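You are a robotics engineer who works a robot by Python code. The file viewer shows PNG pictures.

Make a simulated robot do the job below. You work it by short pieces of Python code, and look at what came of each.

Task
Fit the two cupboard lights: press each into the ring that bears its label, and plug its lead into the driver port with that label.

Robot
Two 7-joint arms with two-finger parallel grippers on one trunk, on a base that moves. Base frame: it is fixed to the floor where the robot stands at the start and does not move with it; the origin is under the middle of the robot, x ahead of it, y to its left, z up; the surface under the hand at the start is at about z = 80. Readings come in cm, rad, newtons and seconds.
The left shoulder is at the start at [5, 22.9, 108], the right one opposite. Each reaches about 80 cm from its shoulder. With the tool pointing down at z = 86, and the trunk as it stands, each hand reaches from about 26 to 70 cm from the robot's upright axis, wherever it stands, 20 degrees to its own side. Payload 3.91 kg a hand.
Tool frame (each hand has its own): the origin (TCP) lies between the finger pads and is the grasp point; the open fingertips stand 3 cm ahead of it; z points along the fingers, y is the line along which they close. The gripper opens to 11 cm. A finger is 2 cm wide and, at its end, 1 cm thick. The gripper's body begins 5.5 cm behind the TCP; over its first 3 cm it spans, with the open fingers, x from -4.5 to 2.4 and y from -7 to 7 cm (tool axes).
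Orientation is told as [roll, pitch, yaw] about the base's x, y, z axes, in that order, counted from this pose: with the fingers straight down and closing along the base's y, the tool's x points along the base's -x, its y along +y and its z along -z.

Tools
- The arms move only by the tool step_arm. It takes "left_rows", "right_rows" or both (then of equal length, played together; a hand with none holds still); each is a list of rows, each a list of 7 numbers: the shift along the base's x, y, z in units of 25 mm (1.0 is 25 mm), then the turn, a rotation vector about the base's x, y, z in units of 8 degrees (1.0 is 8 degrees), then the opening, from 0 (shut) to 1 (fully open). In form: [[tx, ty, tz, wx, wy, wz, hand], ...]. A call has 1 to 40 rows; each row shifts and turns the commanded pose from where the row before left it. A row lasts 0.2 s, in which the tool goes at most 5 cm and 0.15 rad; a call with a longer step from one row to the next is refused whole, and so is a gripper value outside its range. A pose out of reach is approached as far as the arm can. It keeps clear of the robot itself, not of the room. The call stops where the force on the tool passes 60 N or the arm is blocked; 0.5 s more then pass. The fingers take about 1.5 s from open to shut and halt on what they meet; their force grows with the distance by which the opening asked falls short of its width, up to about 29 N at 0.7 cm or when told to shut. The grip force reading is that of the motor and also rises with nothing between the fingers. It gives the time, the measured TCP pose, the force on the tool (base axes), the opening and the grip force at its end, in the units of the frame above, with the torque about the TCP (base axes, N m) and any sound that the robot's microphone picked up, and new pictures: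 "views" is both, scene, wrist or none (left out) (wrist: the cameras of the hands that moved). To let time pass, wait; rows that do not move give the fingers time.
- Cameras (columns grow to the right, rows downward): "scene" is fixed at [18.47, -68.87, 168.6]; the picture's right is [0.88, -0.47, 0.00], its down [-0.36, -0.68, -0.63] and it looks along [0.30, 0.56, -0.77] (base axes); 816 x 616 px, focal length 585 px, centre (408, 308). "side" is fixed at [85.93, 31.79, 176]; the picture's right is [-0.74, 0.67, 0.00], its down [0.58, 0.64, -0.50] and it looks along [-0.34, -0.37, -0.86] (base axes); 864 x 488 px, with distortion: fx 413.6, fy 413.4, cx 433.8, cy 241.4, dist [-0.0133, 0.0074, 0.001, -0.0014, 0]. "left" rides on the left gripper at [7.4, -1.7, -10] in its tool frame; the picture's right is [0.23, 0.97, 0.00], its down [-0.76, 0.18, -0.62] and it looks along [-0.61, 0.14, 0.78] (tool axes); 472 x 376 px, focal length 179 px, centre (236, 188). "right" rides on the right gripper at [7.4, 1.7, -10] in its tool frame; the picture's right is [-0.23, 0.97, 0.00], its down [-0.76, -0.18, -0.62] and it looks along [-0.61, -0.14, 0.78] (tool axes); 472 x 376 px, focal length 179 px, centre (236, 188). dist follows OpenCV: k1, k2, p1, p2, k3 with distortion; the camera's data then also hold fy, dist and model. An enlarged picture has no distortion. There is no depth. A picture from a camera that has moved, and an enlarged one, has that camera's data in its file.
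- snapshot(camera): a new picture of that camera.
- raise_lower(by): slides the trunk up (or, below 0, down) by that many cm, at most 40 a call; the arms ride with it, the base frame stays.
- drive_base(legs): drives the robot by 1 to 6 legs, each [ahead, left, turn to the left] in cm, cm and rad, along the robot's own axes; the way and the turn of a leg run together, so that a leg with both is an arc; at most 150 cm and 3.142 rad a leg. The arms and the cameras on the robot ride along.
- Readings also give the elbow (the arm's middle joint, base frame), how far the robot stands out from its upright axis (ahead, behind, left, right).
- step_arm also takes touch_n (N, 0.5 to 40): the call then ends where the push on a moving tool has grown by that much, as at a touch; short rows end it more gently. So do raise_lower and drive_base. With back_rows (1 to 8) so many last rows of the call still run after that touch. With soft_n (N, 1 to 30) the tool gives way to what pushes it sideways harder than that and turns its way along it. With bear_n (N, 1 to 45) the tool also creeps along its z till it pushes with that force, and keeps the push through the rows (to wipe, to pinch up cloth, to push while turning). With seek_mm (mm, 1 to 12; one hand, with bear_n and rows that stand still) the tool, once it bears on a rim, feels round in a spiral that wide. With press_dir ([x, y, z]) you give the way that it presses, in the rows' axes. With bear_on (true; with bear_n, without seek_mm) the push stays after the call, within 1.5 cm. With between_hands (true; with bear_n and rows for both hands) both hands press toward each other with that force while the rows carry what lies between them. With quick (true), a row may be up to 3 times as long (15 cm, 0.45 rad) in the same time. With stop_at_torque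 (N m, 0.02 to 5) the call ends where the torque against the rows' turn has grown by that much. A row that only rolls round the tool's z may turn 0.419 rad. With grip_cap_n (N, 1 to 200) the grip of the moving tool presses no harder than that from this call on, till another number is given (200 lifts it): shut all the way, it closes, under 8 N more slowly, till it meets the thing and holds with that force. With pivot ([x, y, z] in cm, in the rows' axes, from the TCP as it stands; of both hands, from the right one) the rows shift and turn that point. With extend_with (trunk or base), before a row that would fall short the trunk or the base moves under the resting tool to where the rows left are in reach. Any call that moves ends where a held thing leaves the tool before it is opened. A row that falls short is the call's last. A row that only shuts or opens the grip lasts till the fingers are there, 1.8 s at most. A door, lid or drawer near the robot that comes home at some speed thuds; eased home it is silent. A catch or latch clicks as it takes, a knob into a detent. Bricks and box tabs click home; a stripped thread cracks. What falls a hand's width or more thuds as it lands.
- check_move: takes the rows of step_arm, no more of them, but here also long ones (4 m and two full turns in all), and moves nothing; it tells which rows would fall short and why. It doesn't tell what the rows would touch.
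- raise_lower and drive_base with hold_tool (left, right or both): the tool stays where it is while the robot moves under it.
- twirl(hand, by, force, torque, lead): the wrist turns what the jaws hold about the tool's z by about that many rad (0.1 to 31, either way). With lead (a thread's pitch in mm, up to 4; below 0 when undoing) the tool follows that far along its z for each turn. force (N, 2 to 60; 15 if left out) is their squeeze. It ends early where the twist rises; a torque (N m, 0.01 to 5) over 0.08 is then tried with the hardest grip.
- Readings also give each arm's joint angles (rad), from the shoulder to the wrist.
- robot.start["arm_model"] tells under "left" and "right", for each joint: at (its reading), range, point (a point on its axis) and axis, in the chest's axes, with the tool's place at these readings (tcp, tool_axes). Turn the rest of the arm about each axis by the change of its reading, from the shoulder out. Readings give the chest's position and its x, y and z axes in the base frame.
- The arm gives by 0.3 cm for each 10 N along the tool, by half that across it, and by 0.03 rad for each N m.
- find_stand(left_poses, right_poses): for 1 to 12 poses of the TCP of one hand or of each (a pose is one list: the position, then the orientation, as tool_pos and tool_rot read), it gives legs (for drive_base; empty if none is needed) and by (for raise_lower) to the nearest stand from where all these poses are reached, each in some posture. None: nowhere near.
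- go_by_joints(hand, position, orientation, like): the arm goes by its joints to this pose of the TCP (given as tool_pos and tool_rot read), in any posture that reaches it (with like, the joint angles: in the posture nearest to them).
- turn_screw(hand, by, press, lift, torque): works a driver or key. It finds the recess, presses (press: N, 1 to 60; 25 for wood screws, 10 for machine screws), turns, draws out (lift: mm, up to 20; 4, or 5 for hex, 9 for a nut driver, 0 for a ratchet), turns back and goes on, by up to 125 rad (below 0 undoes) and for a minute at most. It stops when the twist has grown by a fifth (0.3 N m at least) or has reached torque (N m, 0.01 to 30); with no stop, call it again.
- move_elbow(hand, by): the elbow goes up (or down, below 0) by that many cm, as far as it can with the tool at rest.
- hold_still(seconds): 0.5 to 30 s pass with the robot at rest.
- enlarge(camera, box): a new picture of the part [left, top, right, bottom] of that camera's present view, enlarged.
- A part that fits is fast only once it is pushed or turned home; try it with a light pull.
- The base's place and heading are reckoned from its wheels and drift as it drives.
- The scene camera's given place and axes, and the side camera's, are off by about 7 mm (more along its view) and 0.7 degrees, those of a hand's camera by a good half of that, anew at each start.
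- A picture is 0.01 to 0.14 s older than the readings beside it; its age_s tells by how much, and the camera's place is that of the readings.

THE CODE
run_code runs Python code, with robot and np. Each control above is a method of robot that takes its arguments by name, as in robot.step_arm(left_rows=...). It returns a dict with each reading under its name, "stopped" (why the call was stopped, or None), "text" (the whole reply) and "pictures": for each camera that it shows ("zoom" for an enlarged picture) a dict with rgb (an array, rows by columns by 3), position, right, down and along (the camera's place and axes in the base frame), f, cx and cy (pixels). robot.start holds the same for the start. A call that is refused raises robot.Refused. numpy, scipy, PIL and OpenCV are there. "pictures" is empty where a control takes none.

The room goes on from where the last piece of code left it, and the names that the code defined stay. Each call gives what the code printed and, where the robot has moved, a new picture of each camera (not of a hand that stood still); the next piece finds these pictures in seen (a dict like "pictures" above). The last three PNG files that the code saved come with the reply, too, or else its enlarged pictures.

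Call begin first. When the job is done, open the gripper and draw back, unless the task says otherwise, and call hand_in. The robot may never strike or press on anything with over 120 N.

Request:
begin()

```text
The code runs in /workdir/runs/start0.
clock: 0.0
left_tool_pos: [39.17, 14.5, 105.55]
left_tool_rot: [0.0, 0.0, 0.001]
left_force: [-0.1, -0.3, -0.2]
left_moment: [-0.01, 0.02, -0.01]
left_opening: 10.98
left_gripper_force: 0.1
left_joint angles: [1.676, 0.649, -1.143, 1.899, -1.316, 2.002, -1.819]
left_elbow: [30.5, 40.4, 111.49]
right_tool_pos: [37.6, -18.01, 111.19]
right_tool_rot: [0.001, -0.001, 0.0]
right_force: [-0.1, -0.2, -0.1]
right_moment: [0.01, -0.01, 0.01]
right_opening: 11.01
right_gripper_force: 0.1
right_joint angles: [1.92, 0.752, -1.253, 1.855, -1.133, 2.011, -1.897]
right_elbow: [27.37, -42.8, 116.74]
trunk travel left (down, up): [-30.0, 20.3]
robot x, y, heading: [-0.33, 0.21, 0.003]
stands out: [43.6, 29.5, 47.0, 49.5]
chest position: [0.05, 0.02, 108.07]
chest axes: [[1.0, 0.0, 0.0], [0.0, 1.0, 0.0], [0.0, 0.0, 1.0]]
at 0 s; pictures: scene, right, left, side
```

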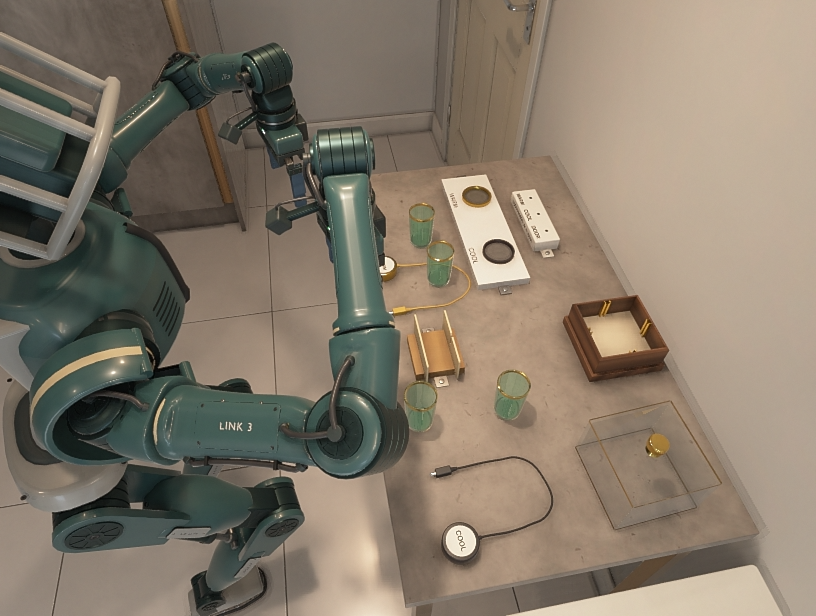

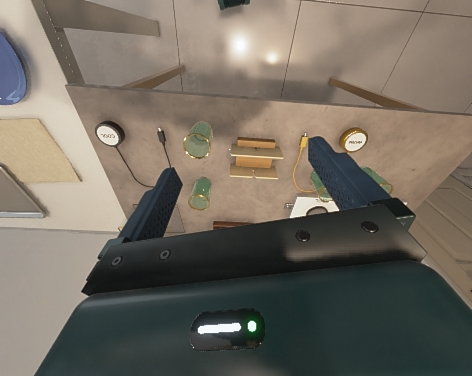

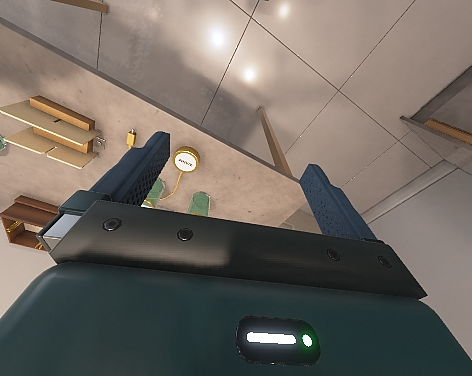

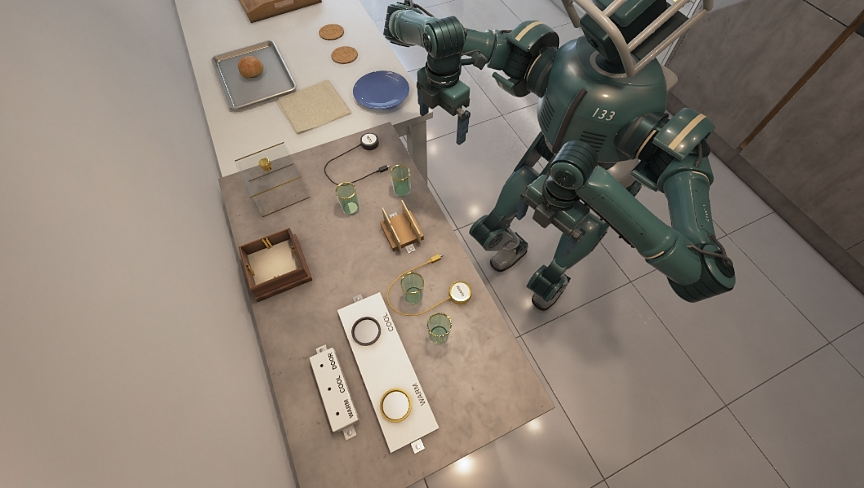

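```python
from PIL import Image
import json
print(robot.start.keys())
print(robot.start['arm_model'])
def save(p,name):
    Image.fromarray(np.asarray(p['rgb']).astype('uint8')).save(name)
r=robot.enlarge(camera='scene',box=[420,160,580,310]); save(r['pictures']['zoom'],'a.png'); print({k:v for k,v in r['pictures']['zoom'].items() if k!='rgb'}, r['pictures']['zoom']['rgb'].shape)
r=robot.enlarge(camera='side',box=[295,280,455,465]); save(r['pictures']['zoom'],'b.png')
r=robot.enlarge(camera='side',box=[360,180,490,350]); save(r['pictures']['zoom'],'c.png')
print(r['text'])
```

```text
dict_keys(['stopped', 'text', 'clock', 'left_tool_pos', 'left_tool_rot', 'left_force', 'left_moment', 'left_opening', 'left_gripper_force', 'left_joint angles', 'left_elbow', 'right_tool_pos', 'right_tool_rot', 'right_force', 'right_moment', 'right_opening', 'right_gripper_force', 'right_joint angles', 'right_elbow', 'trunk travel left (down, up)', 'robot x, y, heading', 'stands out', 'chest position', 'chest axes', 'pictures', 'arm_model'])
{'left': {'at': [1.67464, 0.64944, -1.14232, 1.89839, -1.31563, 2.00224, -1.81793], 'range': [[-1.15192, 2.96706], [-0.40143, 2.56563], [-2.56563, 2.56563], [0.03491, 2.51327], [-2.86234, 2.86234], [-2.00713, 2.00713], [-3.00197, 3.00197]], 'point': [[5.0, 16.46, 0.0], [5.0, 22.9, 0.0], [12.37, 28.52, 0.77], [30.56, 40.2, 3.5], [34.52, 32.42, 7.98], [39.06, 14.46, 16.52], [39.06, 14.46, 11.02]], 'axis': [[0.0, -1.0, 0.0], [-0.1037, 0.0, 0.9946], [-0.7921, -0.6047, -0.0826], [0.3442, -0.3309, -0.8787], [-0.2223, 0.8805, -0.4187], [0.9695, 0.2449, 0.0003], [-0.0004, 0.0003, 1.0]], 'slides': [False, False, False, False, False, False, False], 'tcp': [39.07, 14.46, -2.48], 'tool_axes': [[-1.0, -0.0004, -0.0004], [-0.0004, 1.0, -0.0003], [0.0004, -0.0003, -1.0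]]}, 'right': {'at': [1.91934, 0.75206, -1.25245, 1.85459, -1.13289, 2.00992, -1.89752], 'range': [[-1.15192, 2.96706], [-0.40143, 2.56563], [-2.56563, 2.56563], [0.03491, 2.51327], [-2.86234, 2.86234], [-2.00713, 2.00713], [-3.00197, 3.00197]], 'point': [[5.0, -16.46, 0.0], [5.0, -22.9, 0.0], [11.38, -29.25, 2.32], [27.28, -42.69, 8.76], [31.67, -35.39, 13.61], [37.6, -17.9, 22.29], [37.6, -17.9, 16.79]], 'axis': [[0.0, -1.0, 0.0], [0.3415, 0.0, -0.9399], [0.6864, -0.6832, 0.2494], [-0.5254, -0.2286, 0.8196], [0.2906, 0.8571, 0.4254], [-0.947, 0.3211, -0.0001], [0.0001, 0.0002, -1.0]], 'slides': [False, False, False, False, False, False, False], 'tcp': [37.6, -17.9, 3.29], 'tool_axes': [[-1.0, 0.0001, -0.0001], [0.0001, 1.0, 0.0002], [0.0001, 0.0002, -1.0]]}}
{'position': array([ 18.47, -68.87, 168.6 ]), 'right': array([ 0.883 , -0.4693,  0.    ]), 'down': array([-0.3631, -0.6832, -0.6336]), 'along': array([ 0.2973,  0.5595, -0.7737]), 'f': 2402.6, 'cx': 30.2, 'cy': 607.8, 'age_s': 0.118} (616, 816, 3)
2.86 times; it has an f, cx and cy of its own
at 0 s; pictures: a.png, b.png, c.png
```

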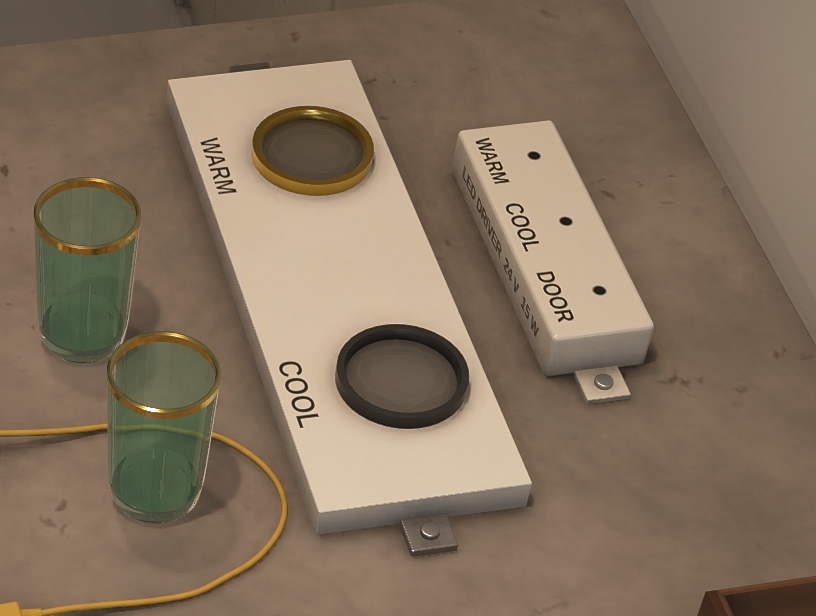

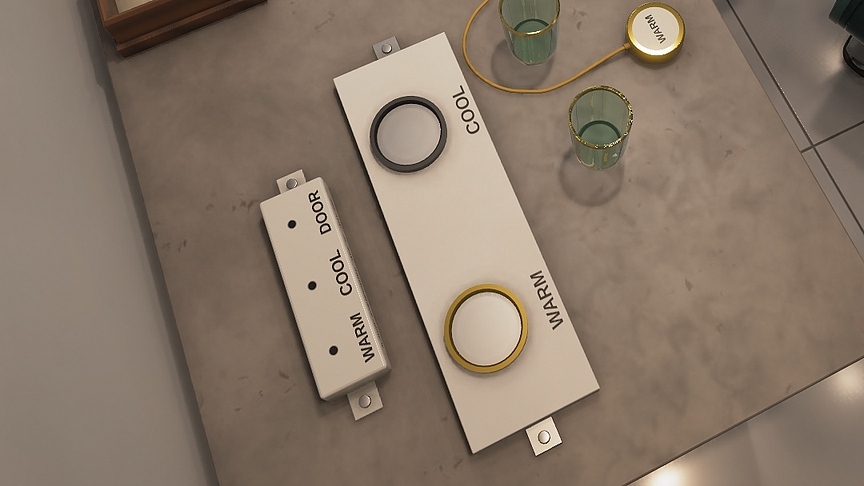

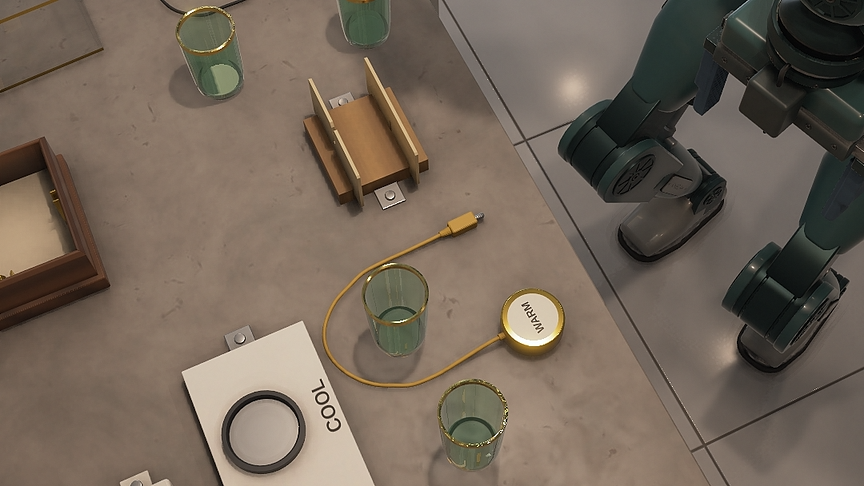

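```python
Z={}
def zoom(cam,box,name):
    r=robot.enlarge(camera=cam,box=box); p=r['pictures']['zoom']; save(p,name+'.png'); Z[name]=p
    return p
zoom('scene',[410,430,570,580],'a')
zoom('side',[315,120,425,220],'b')
zoom('side',[400,240,490,315],'c')
S0=robot.start['pictures']
for k in S0: print(k,{a:b for a,b in S0[k].items() if a!='rgb'})
```

```text
scene {'position': array([ 18.47, -68.87, 168.6 ]), 'right': array([ 0.883 , -0.4693,  0.    ]), 'down': array([-0.3631, -0.6832, -0.6336]), 'along': array([ 0.2973,  0.5595, -0.7737]), 'f': 585.0, 'cx': 408.0, 'cy': 308.0, 'age_s': 0.118}
right {'position': array([ 30.36, -16.18, 121.21]), 'right': array([0.2281, 0.9736, 0.0016]), 'down': array([ 0.7609, -0.1794,  0.6236]), 'along': array([ 0.6075, -0.141 , -0.7817]), 'f': 179.4, 'cx': 236.0, 'cy': 188.0, 'age_s': 0.107}
left {'position': array([ 31.6 ,  12.68, 115.52]), 'right': array([-0.2265,  0.9741,  0.001 ]), 'down': array([0.7618, 0.1766, 0.6234]), 'along': array([ 0.607 ,  0.1418, -0.7819]), 'f': 179.4, 'cx': 236.0, 'cy': 188.0, 'age_s': 0.096}
side {'position': array([ 85.93,  31.79, 176.  ]), 'right': array([-0.7419,  0.6705,  0.    ]), 'down': array([ 0.5794,  0.6412, -0.5032]), 'along': array([-0.3374, -0.3733, -0.8642]), 'f': 413.6, 'cx': 433.8, 'cy': 241.4, 'fy': 413.4, 'dist': array([-0.0133,  0.0074,  0.001 , -0.0014,  0.    ]), 'model': 'radial', 'age_s': 0.099}
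at 0 s; pictures: a.png, b.png, c.png
```

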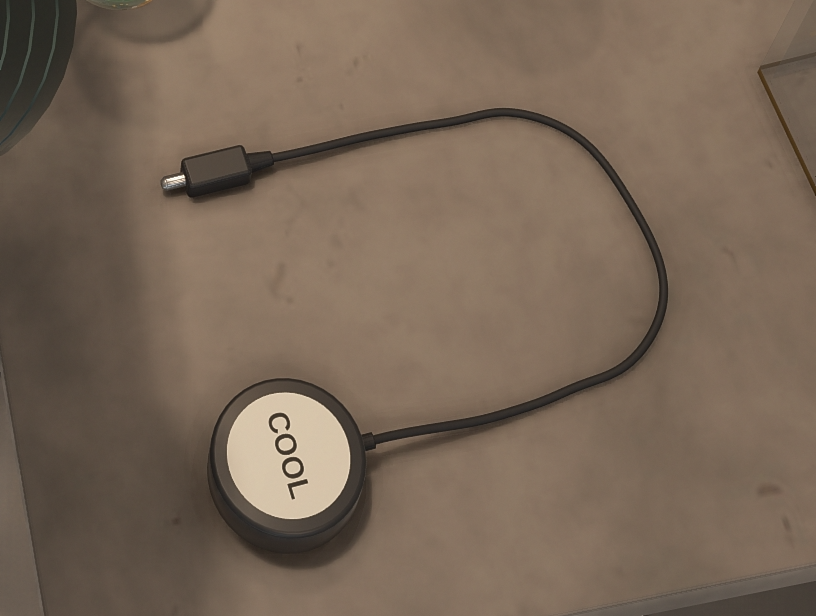

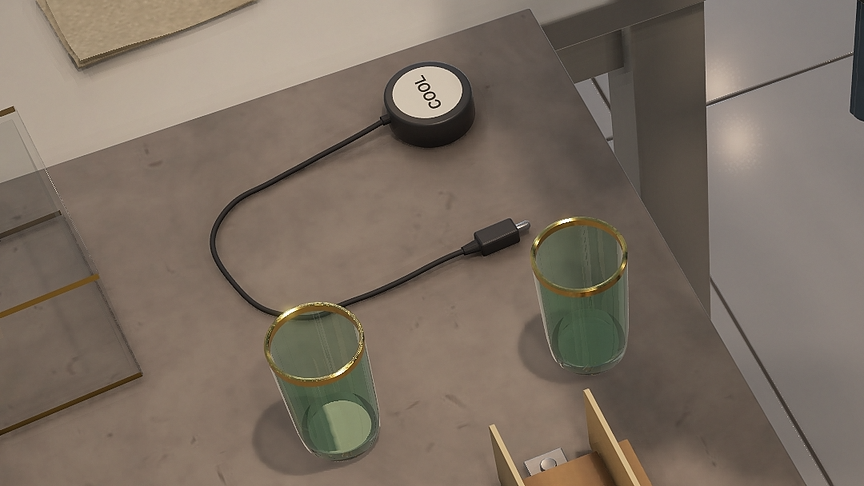

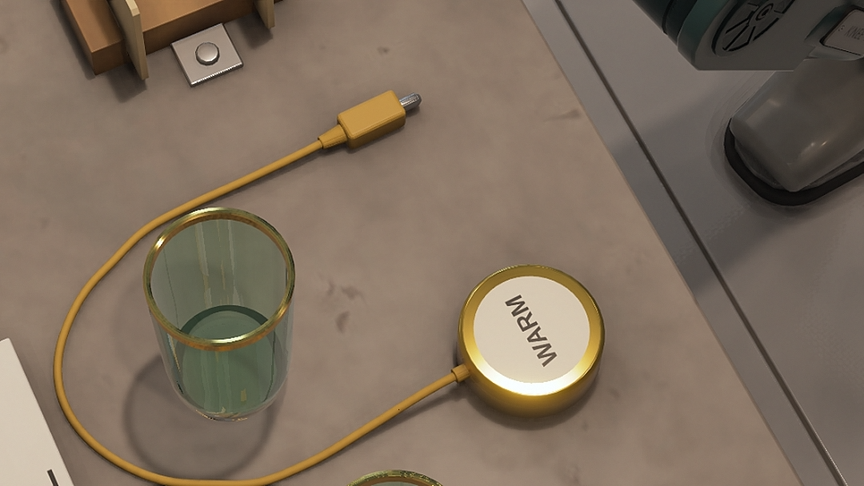

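```python
import cv2
def ray(p,u,v):
    x=(u-p['cx'])/p['f']; y=(v-p['cy'])/p.get('fy',p['f'])
    if 'dist' in p and p['dist'] is not None:
        K=np.array([[p['f'],0,p['cx']],[0,p['fy'],p['cy']],[0,0,1]])
        x,y=cv2.undistortPoints(np.array([[[u,v]]],float),K,np.array(p['dist']))[0,0]
    d=np.array(p['along'])+x*np.array(p['right'])+y*np.array(p['down'])
    return np.array(p['position'],float),d/np.linalg.norm(d)
def onz(p,u,v,z):
    o,d=ray(p,u,v); return o+d*(z-o[2])/d[2]
def tri(*obs):
    A=np.zeros((3,3));b=np.zeros(3);R=[]
    for p,u,v in obs:
        o,d=ray(p,u,v);M=np.eye(3)-np.outer(d,d);A+=M;b+=M@o;R.append((o,M))
    X=np.linalg.solve(A,b)
    return X.round(2),[round(float(np.linalg.norm(M@(X-o))),2) for o,M in R]
def proj(p,X):
    d=np.array(X,float)-p['position']
    return np.array([p['cx']+p['f']*(d@p['right'])/(d@p['along']),p['cy']+p.get('fy',p['f'])*(d@p['down'])/(d@p['along'])])
sc_cool,sd_cool,sd_warm=Z['a'],Z['b'],Z['c']
sc_pan=zoom('scene',[420,160,580,310],'t1'); sd_pan=zoom('side',[295,280,455,465],'t2'); sd_mid=zoom('side',[360,180,490,350],'t3')
sc_mid=zoom('scene',[360,190,560,440],'a')
print('port warm',tri((sc_pan,534,155.5),(sd_pan,333.5,350.5)))
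print('port cool',tri((sc_pan,566,221),(sd_pan,312,285.5)))
print('port door',tri((sc_pan,599.5,290),(sd_pan,291.5,224.5)))
print('ring warm',tri((sc_pan,313,145),(sd_pan,485.5,328)))
print('ring cool',tri((sc_pan,402,371),(sd_pan,408,133)))
print('panel corners',tri((sc_pan,168,80),(sd_pan,599,388)),tri((sc_pan,351,60),(sd_pan,473,453)),tri((sc_pan,318,513),(sd_pan,444,32)),tri((sc_pan,531,484),(sd_pan,333,78)))
print('cool puck',tri((sc_cool,288,456),(sd_cool,427,92)))
print('cool plug tip',tri((sc_cool,162,185),(sd_cool,528,224)))
print('cool plug rear',tri((sc_cool,273,158),(sd_cool,463,251)))
print('cool exit',tri((sc_cool,375,440),(sd_cool,381,122)))
print('glass A',tri((sc_pan,87,213),(sd_pan,601,115)),'glass B',tri((sc_pan,163,371),(sd_mid,395,292)))
print('warm puck',onz(sd_warm,532,329,82.5),'plug',onz(sd_warm,421,99,80.5),onz(sd_warm,320,143,80.5))
import os
for f in ['t1','t2','t3','b','c']:
    os.remove(f+'.png')
```

```text
port warm (array([92.15,  9.15, 81.77]), [0.61, 0.61])
port cool (array([90.5 ,  3.86, 81.83]), [0.65, 0.65])
port door (array([88.89, -1.4 , 81.86]), [0.7, 0.7])
ring warm (array([81.98, 15.95, 81.41]), [0.53, 0.53])
ring cool (array([76.59, -1.3 , 81.5 ]), [0.66, 0.66])
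panel corners (array([78.11, 25.43, 80.7 ]), [0.47, 0.47]) (array([88.59, 22.24, 80.54]), [0.48, 0.48]) (array([67.98, -7.08, 80.87]), [0.69, 0.69]) (array([ 78.43, -10.31,  80.8 ]), [0.75, 0.75])
cool puck (array([ 38.82, -48.7 ,  82.1 ]), [0.91, 0.91])
cool plug tip (array([ 40.14, -37.29,  80.41]), [0.84, 0.84])
cool plug rear (array([ 44.47, -38.31,  80.36]), [0.8, 0.8])
cool exit (array([ 42.08, -49.43,  81.11]), [0.91, 0.91])
glass A (array([64.35, 10.47, 87.92]), [0.44, 0.44]) glass B (array([62.2 , -1.14, 88.05]), [0.58, 0.58])
warm puck [53.95398674  6.14879272 82.5       ] plug [49.61153313 -4.65409278 80.5       ] [53.97117702 -5.89809225 80.5       ]
at 0 s; pictures: a.png
```

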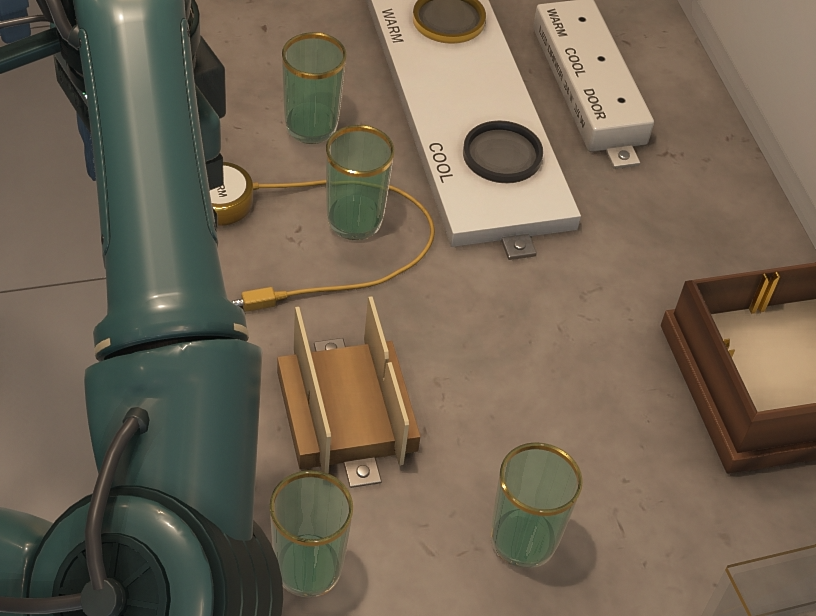

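```python
zoom('scene',[440,170,560,260],'a')
zoom('side',[300,340,444,440],'b')
zoom('side',[320,290,440,370],'c')
sc=S0['scene']; sd=S0['side']
for nm,o in dict(fr=((sc,407,606),(sd,391,123)),fl=None).items():
    if o: print(nm,tri(*o))
for uv in [(391,123),(554,408),(220,178),(292,470),(420,481)]:
    print(uv,onz(sd,*uv,79.5).round(1))
print('glass C',tri((sc,513,383),(sd,347,191)),'glass D',tri((sc,421,395),(sd,401,173)))
```

```text
fr (array([ 28.06, -51.97,  79.38]), [0.68, 0.68])
(391, 123) [ 28.7 -52.2  79.5]
(554, 408) [57.  39.1 79.5]
(220, 178) [ 80.7 -68.7  79.5]
(292, 470) [106.   10.8  79.5]
(420, 481) [87.9 29.9 79.5]
glass C (array([ 57.7 , -32.67,  87.99]), [0.72, 0.72]) glass D (array([ 43.32, -27.77,  88.22]), [0.6, 0.6])
at 0 s; pictures: a.png, b.png, c.png
```

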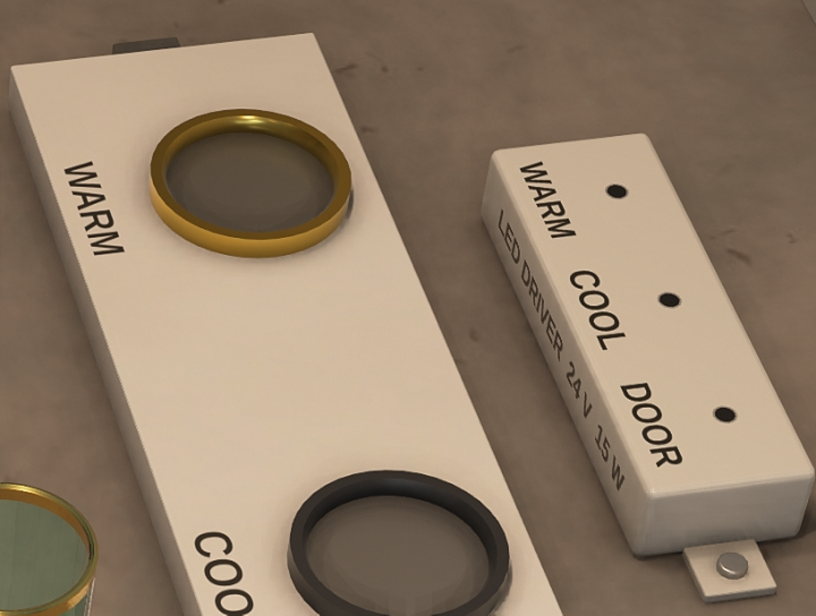

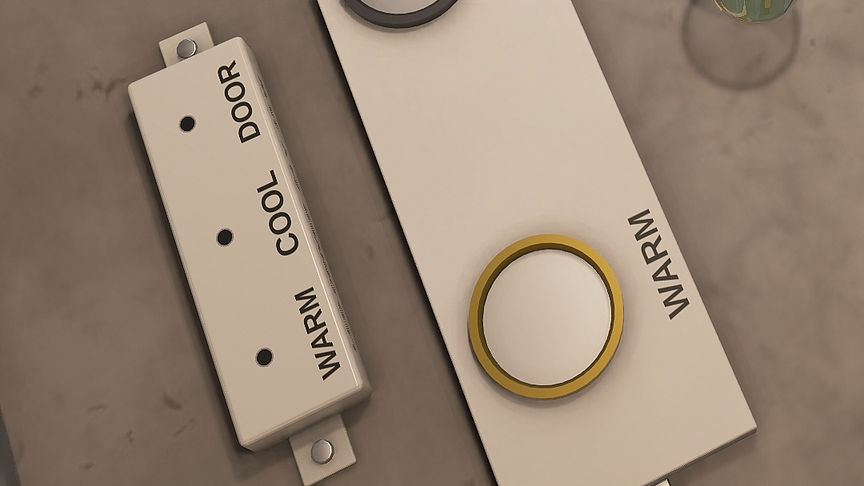

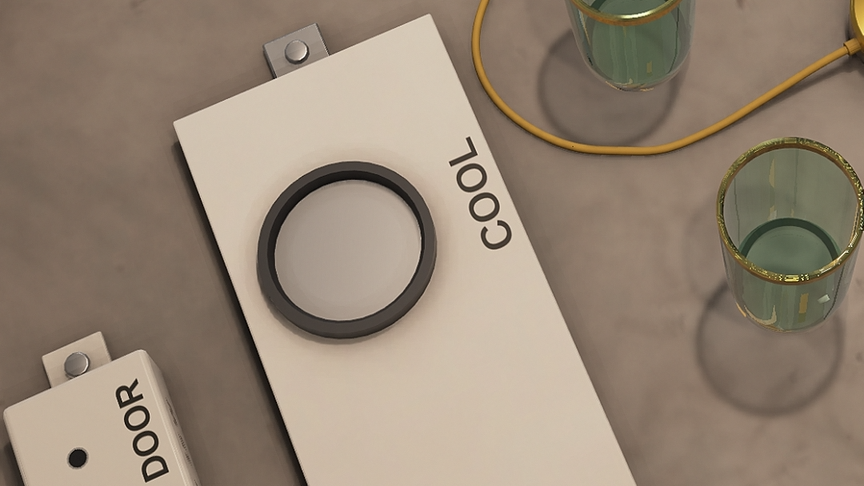

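```python
from scipy.spatial.transform import Rotation as Rot, Slerp
np.set_printoptions(precision=2,suppress=True,linewidth=150)
TH=-0.300
U=np.array([np.cos(TH),np.sin(TH),0]);V=np.array([-np.sin(TH),np.cos(TH),0]);W=np.array([0,0,1.])
RT=np.stack([U,V,W],1)
def T(u,v,z): return RT@np.array([u,v,z],float)
def iT(p): return RT.T@np.array(p,float)
R0=np.diag([-1.,1,-1])
def rpy2R(r): return Rot.from_euler('xyz',r).as_matrix()@R0
def R2rpy(R): return Rot.from_matrix(R@R0.T).as_euler('xyz')
def ori(yaw=0,tilt=0,roll=0):
    # table frame: yaw deg about vertical; tilt deg>0 fingers point forward; roll about tool z
    return RT@Rot.from_euler('z',yaw,degrees=True).as_matrix()@Rot.from_euler('y',-tilt,degrees=True).as_matrix()@R0@Rot.from_euler('z',roll,degrees=True).as_matrix()
def pose6(p,R): return [float(x) for x in list(p)+list(R2rpy(R))]
for nm,uv in dict(cab=(243,228),cab2=(140,236),wall=(350,140)).items(): print(nm,iT(onz(sc,*uv,0)))
for nm,p in dict(cool=[38.8,-48.7,82],warm=[54,6.1,82],gA=[64.35,10.47,88],gB=[62.2,-1.14,88],gC=[57.7,-32.67,88],gD=[43.3,-27.8,88],rw=[82,15.95,81.4],rc=[76.6,-1.3,81.5],pw=[92.15,9.15,81.8],pc=[90.5,3.86,81.8],edge=[28.4,-52.1,79.5]).items(): print(nm,iT(p))
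print(robot.find_stand(right_poses=[pose6(T(49.7,21.9,84),ori()),pose6(T(73.5,39.6,85),ori()),pose6(T(55,10,130),ori())],left_poses=[pose6(T(83,36,86),ori(0,45)),pose6(T(55,12,97),ori(-60,45))])['text'])
```

```text
cab [  4.   130.87   0.  ]
cab2 [-37.97 133.96   0.  ]
wall [ 55.93 184.47   0.  ]
cool [ 51.46 -35.06  82.  ]
warm [49.79 21.79 82.  ]
gA [58.38 29.02 88.  ]
gB [59.76 17.29 88.  ]
gC [ 64.78 -14.16  88.  ]
gD [ 49.58 -13.76  88.  ]
rw [73.62 39.47 81.4 ]
rc [73.56 21.39 81.5 ]
pw [85.33 35.97 81.8 ]
pc [85.32 30.43 81.8 ]
edge [ 42.53 -41.38  79.5 ]
legs: [[30.0, 15.0, 0.0]]
by: 0.0
at 0 s; pictures: scene, side
```

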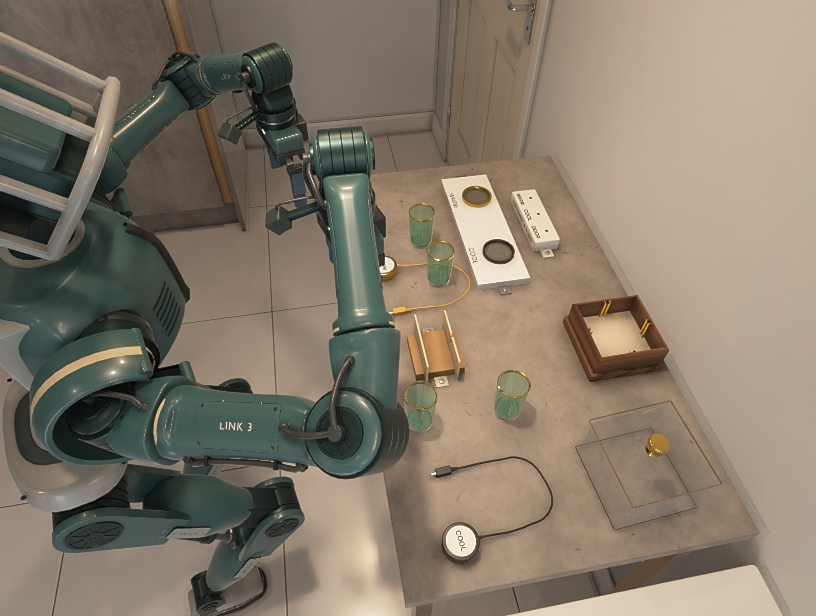

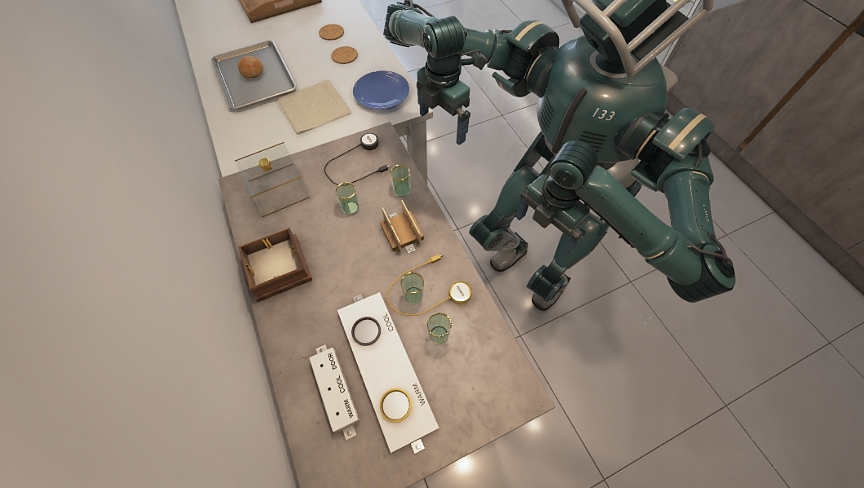

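```python
print('knee R',tri((sc,290,500),(sd,487,228)))
print('knee L',tri((sc,290,500),(sd,540,280)))
r=robot.raise_lower(by=10)
print(r['text'])
tgt=T(14,22,0)
# leg 1: turn; leg 2: translate
r=robot.drive_base(legs=[[0,0,TH-0.003],[14,22,0]])
print(r['text'])
```

```text
knee R (array([ 17.93, -15.27,  47.2 ]), [0.67, 0.67])
knee L (array([12.28,  2.62, 20.16]), [8.58, 8.58])
clock: 1.8
left_tool_pos: [39.17, 14.45, 115.43]
left_tool_rot: [0.0, 0.0, 0.001]
left_force: [-0.9, -0.1, 0.7]
left_moment: [0.0, -0.04, 0.01]
left_opening: 10.98
left_gripper_force: 0.2
left_joint angles: [1.677, 0.649, -1.143, 1.897, -1.314, 2.002, -1.819]
left_elbow: [30.4, 40.36, 121.25]
right_tool_pos: [37.61, -17.92, 121.18]
right_tool_rot: [0.001, -0.001, 0.0]
right_force: [0.3, 0.2, 0.4]
right_moment: [0.02, 0.02, -0.01]
right_opening: 11.01
right_gripper_force: 0.0
right_joint angles: [1.922, 0.752, -1.255, 1.854, -1.131, 2.009, -1.899]
right_elbow: [27.33, -42.59, 126.68]
trunk travel left (down, up): [-40.0, 10.3]
robot x, y, heading: [-0.33, 0.21, 0.003]
stands out: [43.6, 29.5, 47.0, 49.5]
chest position: [-0.08, 0.01, 117.89]
chest axes: [[1.0, 0.0, -0.0002], [0.0, 1.0, 0.0], [0.0002, 0.0, 1.0]]
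clock: 5.4
left_tool_pos: [61.26, 18.08, 115.53]
left_tool_rot: [0.0, 0.0, -0.311]
left_force: [0.5, 0.2, 0.1]
left_moment: [-0.02, -0.03, 0.01]
left_opening: 10.98
left_gripper_force: 0.0
left_joint angles: [1.677, 0.648, -1.143, 1.895, -1.314, 2.004, -1.819]
left_elbow: [61.08, 44.88, 121.37]
right_tool_pos: [50.04, -12.28, 121.35]
right_tool_rot: [0.0, 0.0, -0.312]
right_force: [0.0, -0.4, 0.6]
right_moment: [0.02, -0.01, -0.02]
right_opening: 11.01
right_gripper_force: 0.1
right_joint angles: [1.923, 0.752, -1.255, 1.852, -1.131, 2.011, -1.899]
right_elbow: [32.68, -32.62, 126.8]
trunk travel left (down, up): [-39.9, 10.4]
robot x, y, heading: [19.76, 16.46, -0.309]
stands out: [43.5, 29.5, 46.9, 49.5]
chest position: [19.74, 16.31, 117.93]
chest axes: [[0.9518, -0.3068, 0.0005], [0.3068, 0.9518, 0.0004], [-0.0006, -0.0003, 1.0]]
at 5 s; pictures: scene, right, left, side
```

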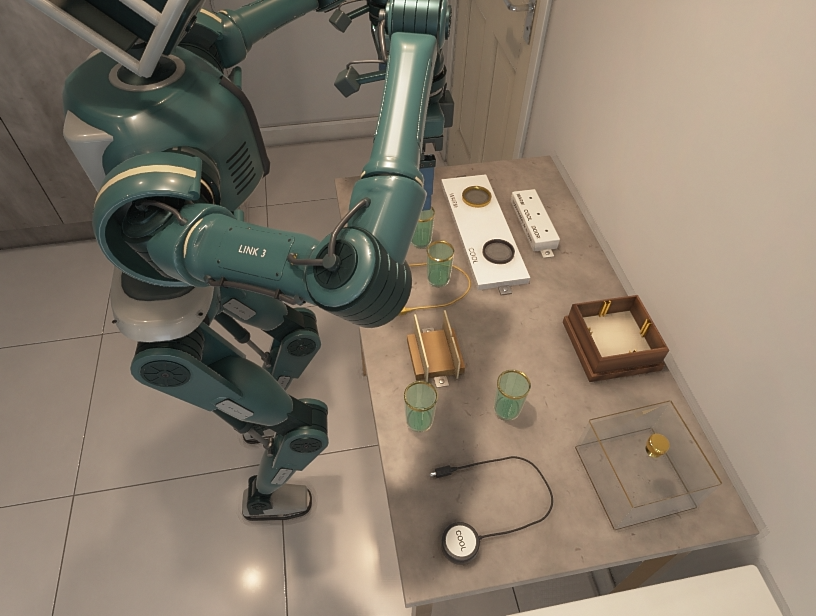

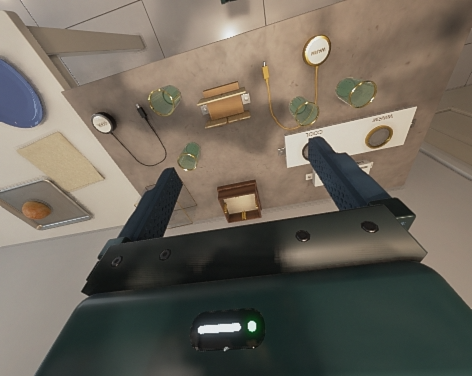

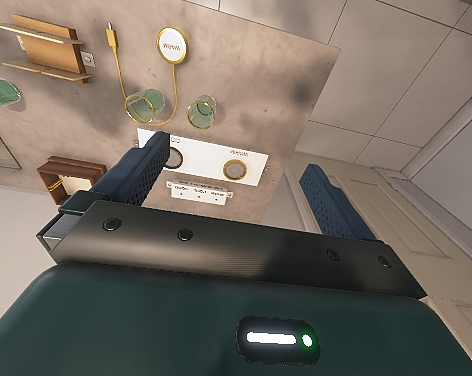

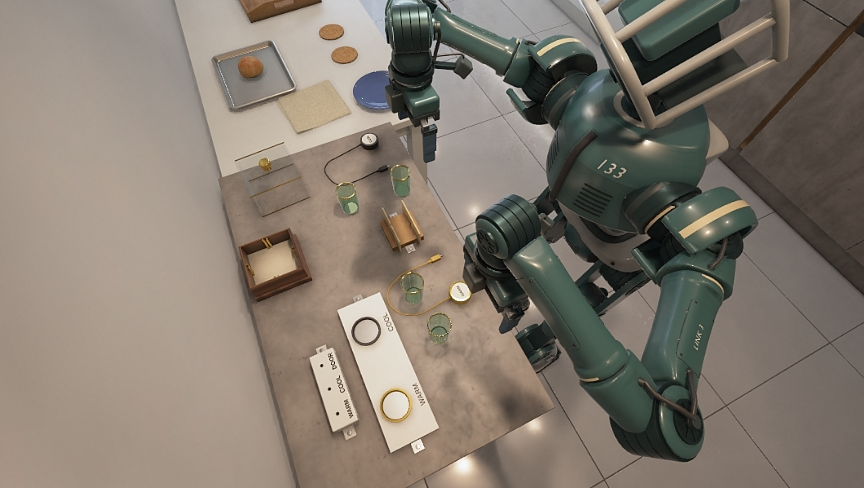

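```python
print('left leg foot',iT(onz(S0['left'],261,108,0)), iT(onz(S0['right'],331,81,0)),'right leg',iT(onz(S0['right'],181,68,0)))
print('left leg top', iT(onz(S0['left'],286,172,60)))
zoom('scene',[220,280,420,530],'a')
zoom('side',[460,230,660,400],'b')
print(robot.find_stand(right_poses=[pose6(T(49.7,21.9,84),ori()),pose6(T(73.5,39.6,85),ori(45))],left_poses=[pose6(T(83,36,86),ori(0,45))])['text'])
print(robot.find_stand(left_poses=[pose6(T(49.7,21.9,84),ori()),pose6(T(73.5,39.6,85),ori(45)),pose6(T(83,36,86),ori(0,45))])['text'])
```

```text
left leg foot [44.59 49.75  0.  ] [46.39 50.42  0.  ] right leg [ 46.09 -36.48   0.  ]
left leg top [48.8  55.96 60.  ]
legs: [[7.5, 0.0, 0.0], [0.0, 0.0, 0.262]]
by: -20.0
legs: [[7.5, 0.0, 0.0]]
by: 0.0
at 5 s; pictures: scene, side, a.png, b.png
```

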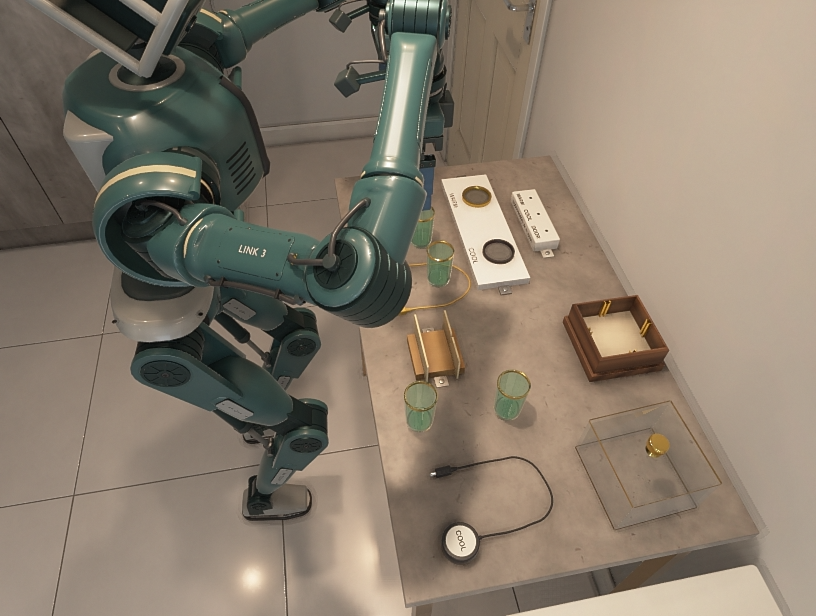

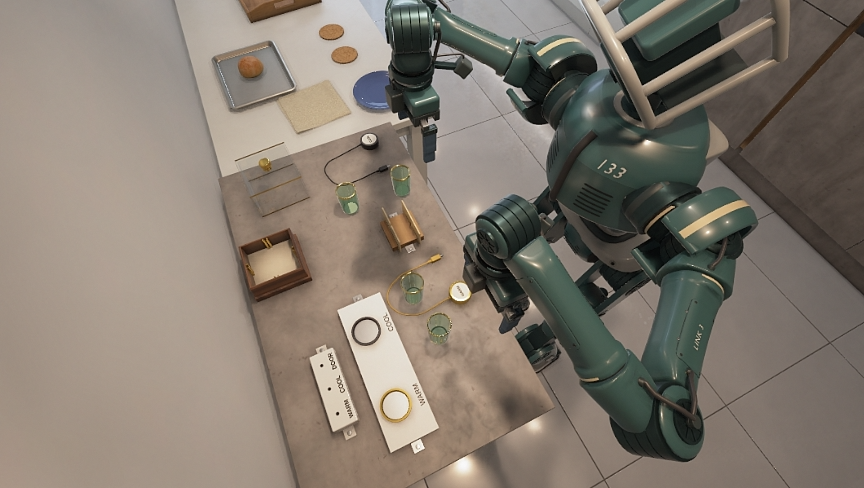

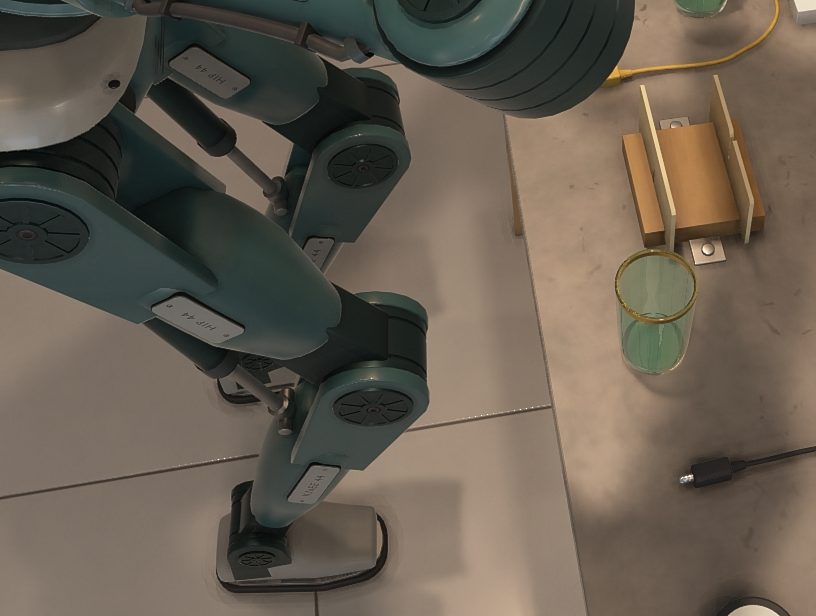

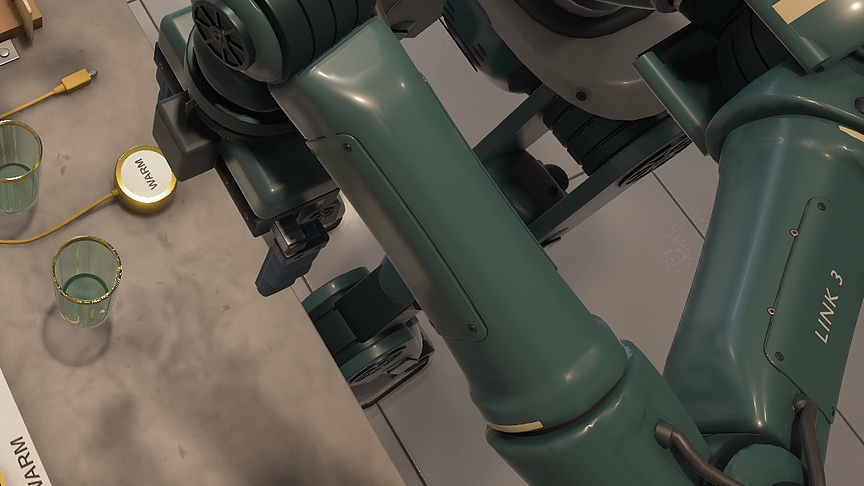

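```python
ST={}
def upd(r):
    for k,v in r.items():
        if k not in('pictures','text'): ST[k]=v
    return r
def cur(h): return np.array(ST[h+'_tool_pos'],float),rpy2R(ST[h+'_tool_rot'])
OPEN={'left':1.0,'right':1.0}
def brief(r,hs=('left','right')):
    s='t=%.1f stopped=%s'%(r['clock'],r['stopped'])
    for h in hs:
        p,R=cur(h)
        s+='\n %s uvz=%s zdir=%s F=%s M=%s open=%.2f gf=%.1f q=%s'%(h,iT(p),iT(R[:,2]),iT(r[h+'_force']),iT(r[h+'_moment']),r[h+'_opening'],r[h+'_gripper_force'],np.array(r[h+'_joint angles']))
    known=('clock','left_','right_','trunk','robot x','stands out','chest')
    ex=[l for l in r['text'].split('\n') if not l.startswith(known)]
    s+='\n chest=%s'%iT(r['chest position'])
    if ex: s+='\n '+' | '.join(ex)
    print(s)
def mkrows(p0,R0_,p1,R1,n,op,smooth=True):
    rv=Rot.from_matrix(R1@R0_.T).as_rotvec(); d=np.array(p1)-p0
    t=np.linspace(0,1,n+1)
    if smooth and n>=4: t=(1-np.cos(np.pi*t))/2
    return [[float(x) for x in list(d*w/2.5)+list(np.degrees(rv)*w/8)+[op]] for w in np.diff(t)]
def nrows(p0,R0_,p1,R1,sp,wr):
    return int(max(1,np.ceil(np.linalg.norm(np.array(p1)-p0)/sp*1.57),np.ceil(Rot.from_matrix(R1@R0_.T).magnitude()/wr*1.57)))
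def plan(tg,sp=3.0,wr=0.13):
    full={}
    for h,(p,R) in tg.items():
        p0,Rc=cur(h); full[h]=(p0,Rc,p0 if p is None else np.array(p,float),Rc if R is None else R)
    n=max(nrows(*f,sp,wr) for f in full.values())
    return {h+'_rows':mkrows(*f,n,OPEN[h]) for h,f in full.items()},n
def go(sp=3.0,wr=0.13,show=True,kw={},**tg):
    rows,n=plan(tg,sp,wr)
    for i in range(0,n,40):
        r=upd(robot.step_arm(**{k:v[i:i+40] for k,v in rows.items()},**kw))
        if r['stopped']: break
    if show or r['stopped']: brief(r,tuple(tg))
    return r
def chk(**tg):
    rows={}
    for h,wps in tg.items():
        p0,Rc=cur(h); rr=[]
        for p,R in wps:
            rr+=mkrows(p0,Rc,p,R,4,OPEN[h],False); p0,Rc=np.array(p),R
        rows[h+'_rows']=rr
    print(robot.check_move(**rows)['text'])
r=upd(robot.drive_base(legs=[[8,0,0.009]])); brief(r); print(r['robot x, y, heading'])
chk(left=[(T(66,40,104),ori()),(T(73.6,39.5,100),ori()),(T(73.6,39.5,85),ori())])
```

```text
t=6.9 stopped=None
 left uvz=[ 61.08  35.63 115.48] zdir=[ 0. -0. -1.] F=[-0.14 -0.57  1.1 ] M=[-0.01 -0.03 -0.01] open=10.98 gf=0.2 q=[ 1.68  0.65 -1.14  1.9  -1.31  2.   -1.82]
 right uvz=[ 59.5    3.26 121.32] zdir=[ 0. -0. -1.] F=[-0.31  0.32  0.8 ] M=[-0.02  0.02  0.01] open=11.01 gf=0.1 q=[ 1.92  0.75 -1.25  1.85 -1.13  2.01 -1.9 ]
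 chest=[ 21.9   21.26 117.84]
[27.36, 14.16, -0.3]
every row is in reach
at 7 s; pictures: scene, right, left, side
```

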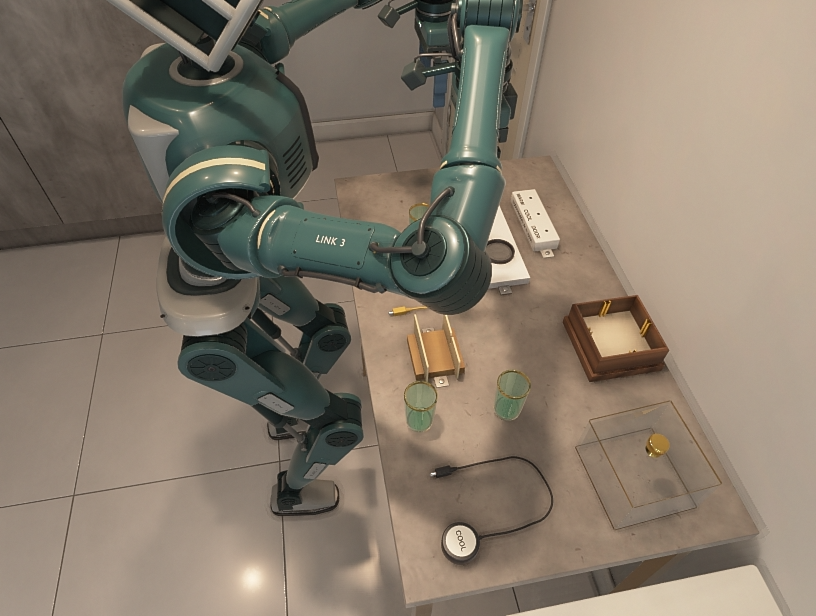

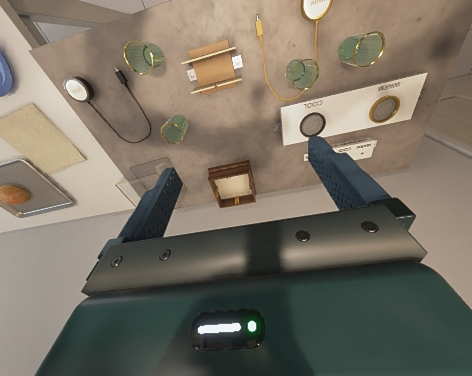

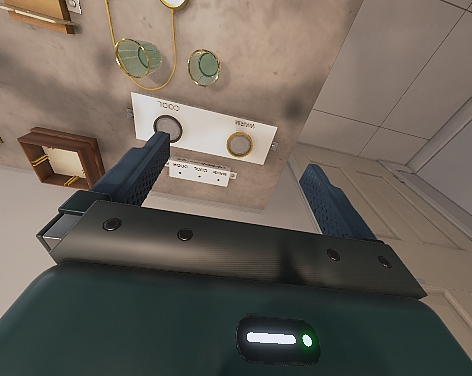

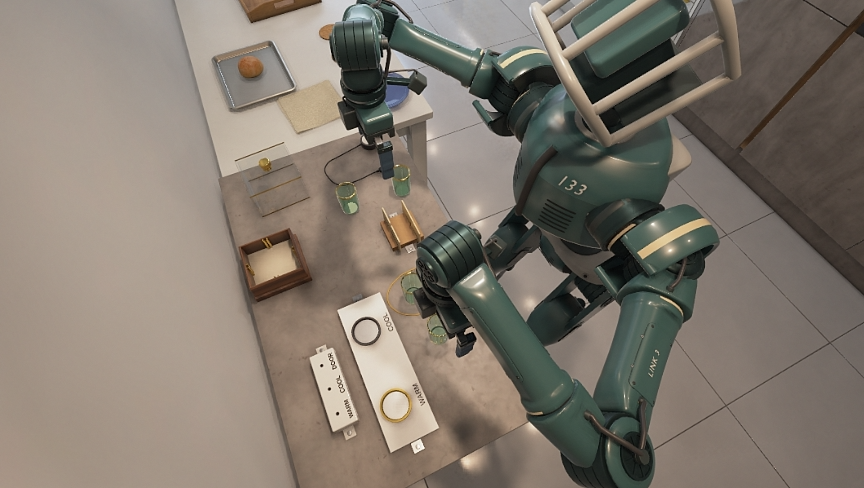

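```python
import copy,glob
for f in glob.glob('*.png'): os.remove(f)
SZ={'scene':(816,616),'side':(864,488),'left':(472,376),'right':(472,376)}
COR={c:np.zeros(6) for c in SZ}   # camera-frame corrections: translation cm, rotvec rad
def camR(p): 
    M=np.stack([p['right'],p['down'],p['along']],1); u,_,vt=np.linalg.svd(M); return u@vt
def fix(p,cam,c=None):
    c=COR[cam] if c is None else c
    q=dict(p); R=camR(p); q['position']=np.array(p['position'])+R@c[:3]; R=R@Rot.from_rotvec(c[3:]).as_matrix()
    q['right'],q['down'],q['along']=R.T; q['raw']=p; q['cam']=cam
    return q
def snap(cam): return fix(robot.snapshot(camera=cam)['pictures'][cam],cam)
def zat(cam,X,half,base=None):
    b=base or snap(cam); d=np.array(X)-b['position']; dep=d@b['along']
    if dep<1: return None
    u,v=proj(b,X); w,h=SZ[cam]
    if not(0<u<w and 0<v<h): return None
    hh=max(half*b['f']/dep*1.0,h/12); hh=min(hh,h/2); hw=hh*w/h
    u=np.clip(u,hw,w-hw); v=np.clip(v,hh,h-hh)
    box=[max(0,int(round(u-hw))),max(0,int(round(v-hh))),min(w,int(round(u+hw))),min(h,int(round(v+hh)))]
    return fix(robot.enlarge(camera=cam,box=box)['pictures']['zoom'],cam)
def projN(p,X):
    d=X-p['position']; z=d@p['along']
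    return np.stack([p['cx']+p['f']*(d@p['right'])/z,p['cy']+p.get('fy',p['f'])*(d@p['down'])/z],-1)
def ortho(p,C,half,res=0.02,gray=False):
    n=int(round(half/res)); a=np.arange(-n,n+1)*res
    X=np.array(C)[None,None]-a[None,:,None]*V-a[:,None,None]*U   # up = +u, left = +v
    m=(projN(p,X)-0.5).astype('float32')
    im=cv2.remap(np.asarray(p['rgb']).astype('uint8'),m[...,0],m[...,1],cv2.INTER_LINEAR,borderMode=cv2.BORDER_REPLICATE)
    return cv2.cvtColor(im,cv2.COLOR_RGB2GRAY) if gray else im
def show(im,name): Image.fromarray(np.asarray(im).astype('uint8')).save(name+'.png')
LM={'pw':T(85.33,35.97,81.8),'pc':T(85.32,30.43,81.8),'pd':T(85.32,24.9,81.8),'tw':T(69.2,39.5,80.7),'tc':T(69.2,21.4,80.7),'dw':T(82.7,36,81.8),'dd':T(82.7,24.9,81.8),'kc':T(51.46,-35.06,82.1),'kw':T(49.8,21.8,82.3)}
ims=[]
for k,X in LM.items():
    z=zat('side',X,4); ims.append(ortho(z,X,3,0.03))
show(np.concatenate([np.concatenate(ims[:5],1),np.concatenate(ims[4:],1)],0),'a')
```

```text
at 7 s; pictures: a.png
```

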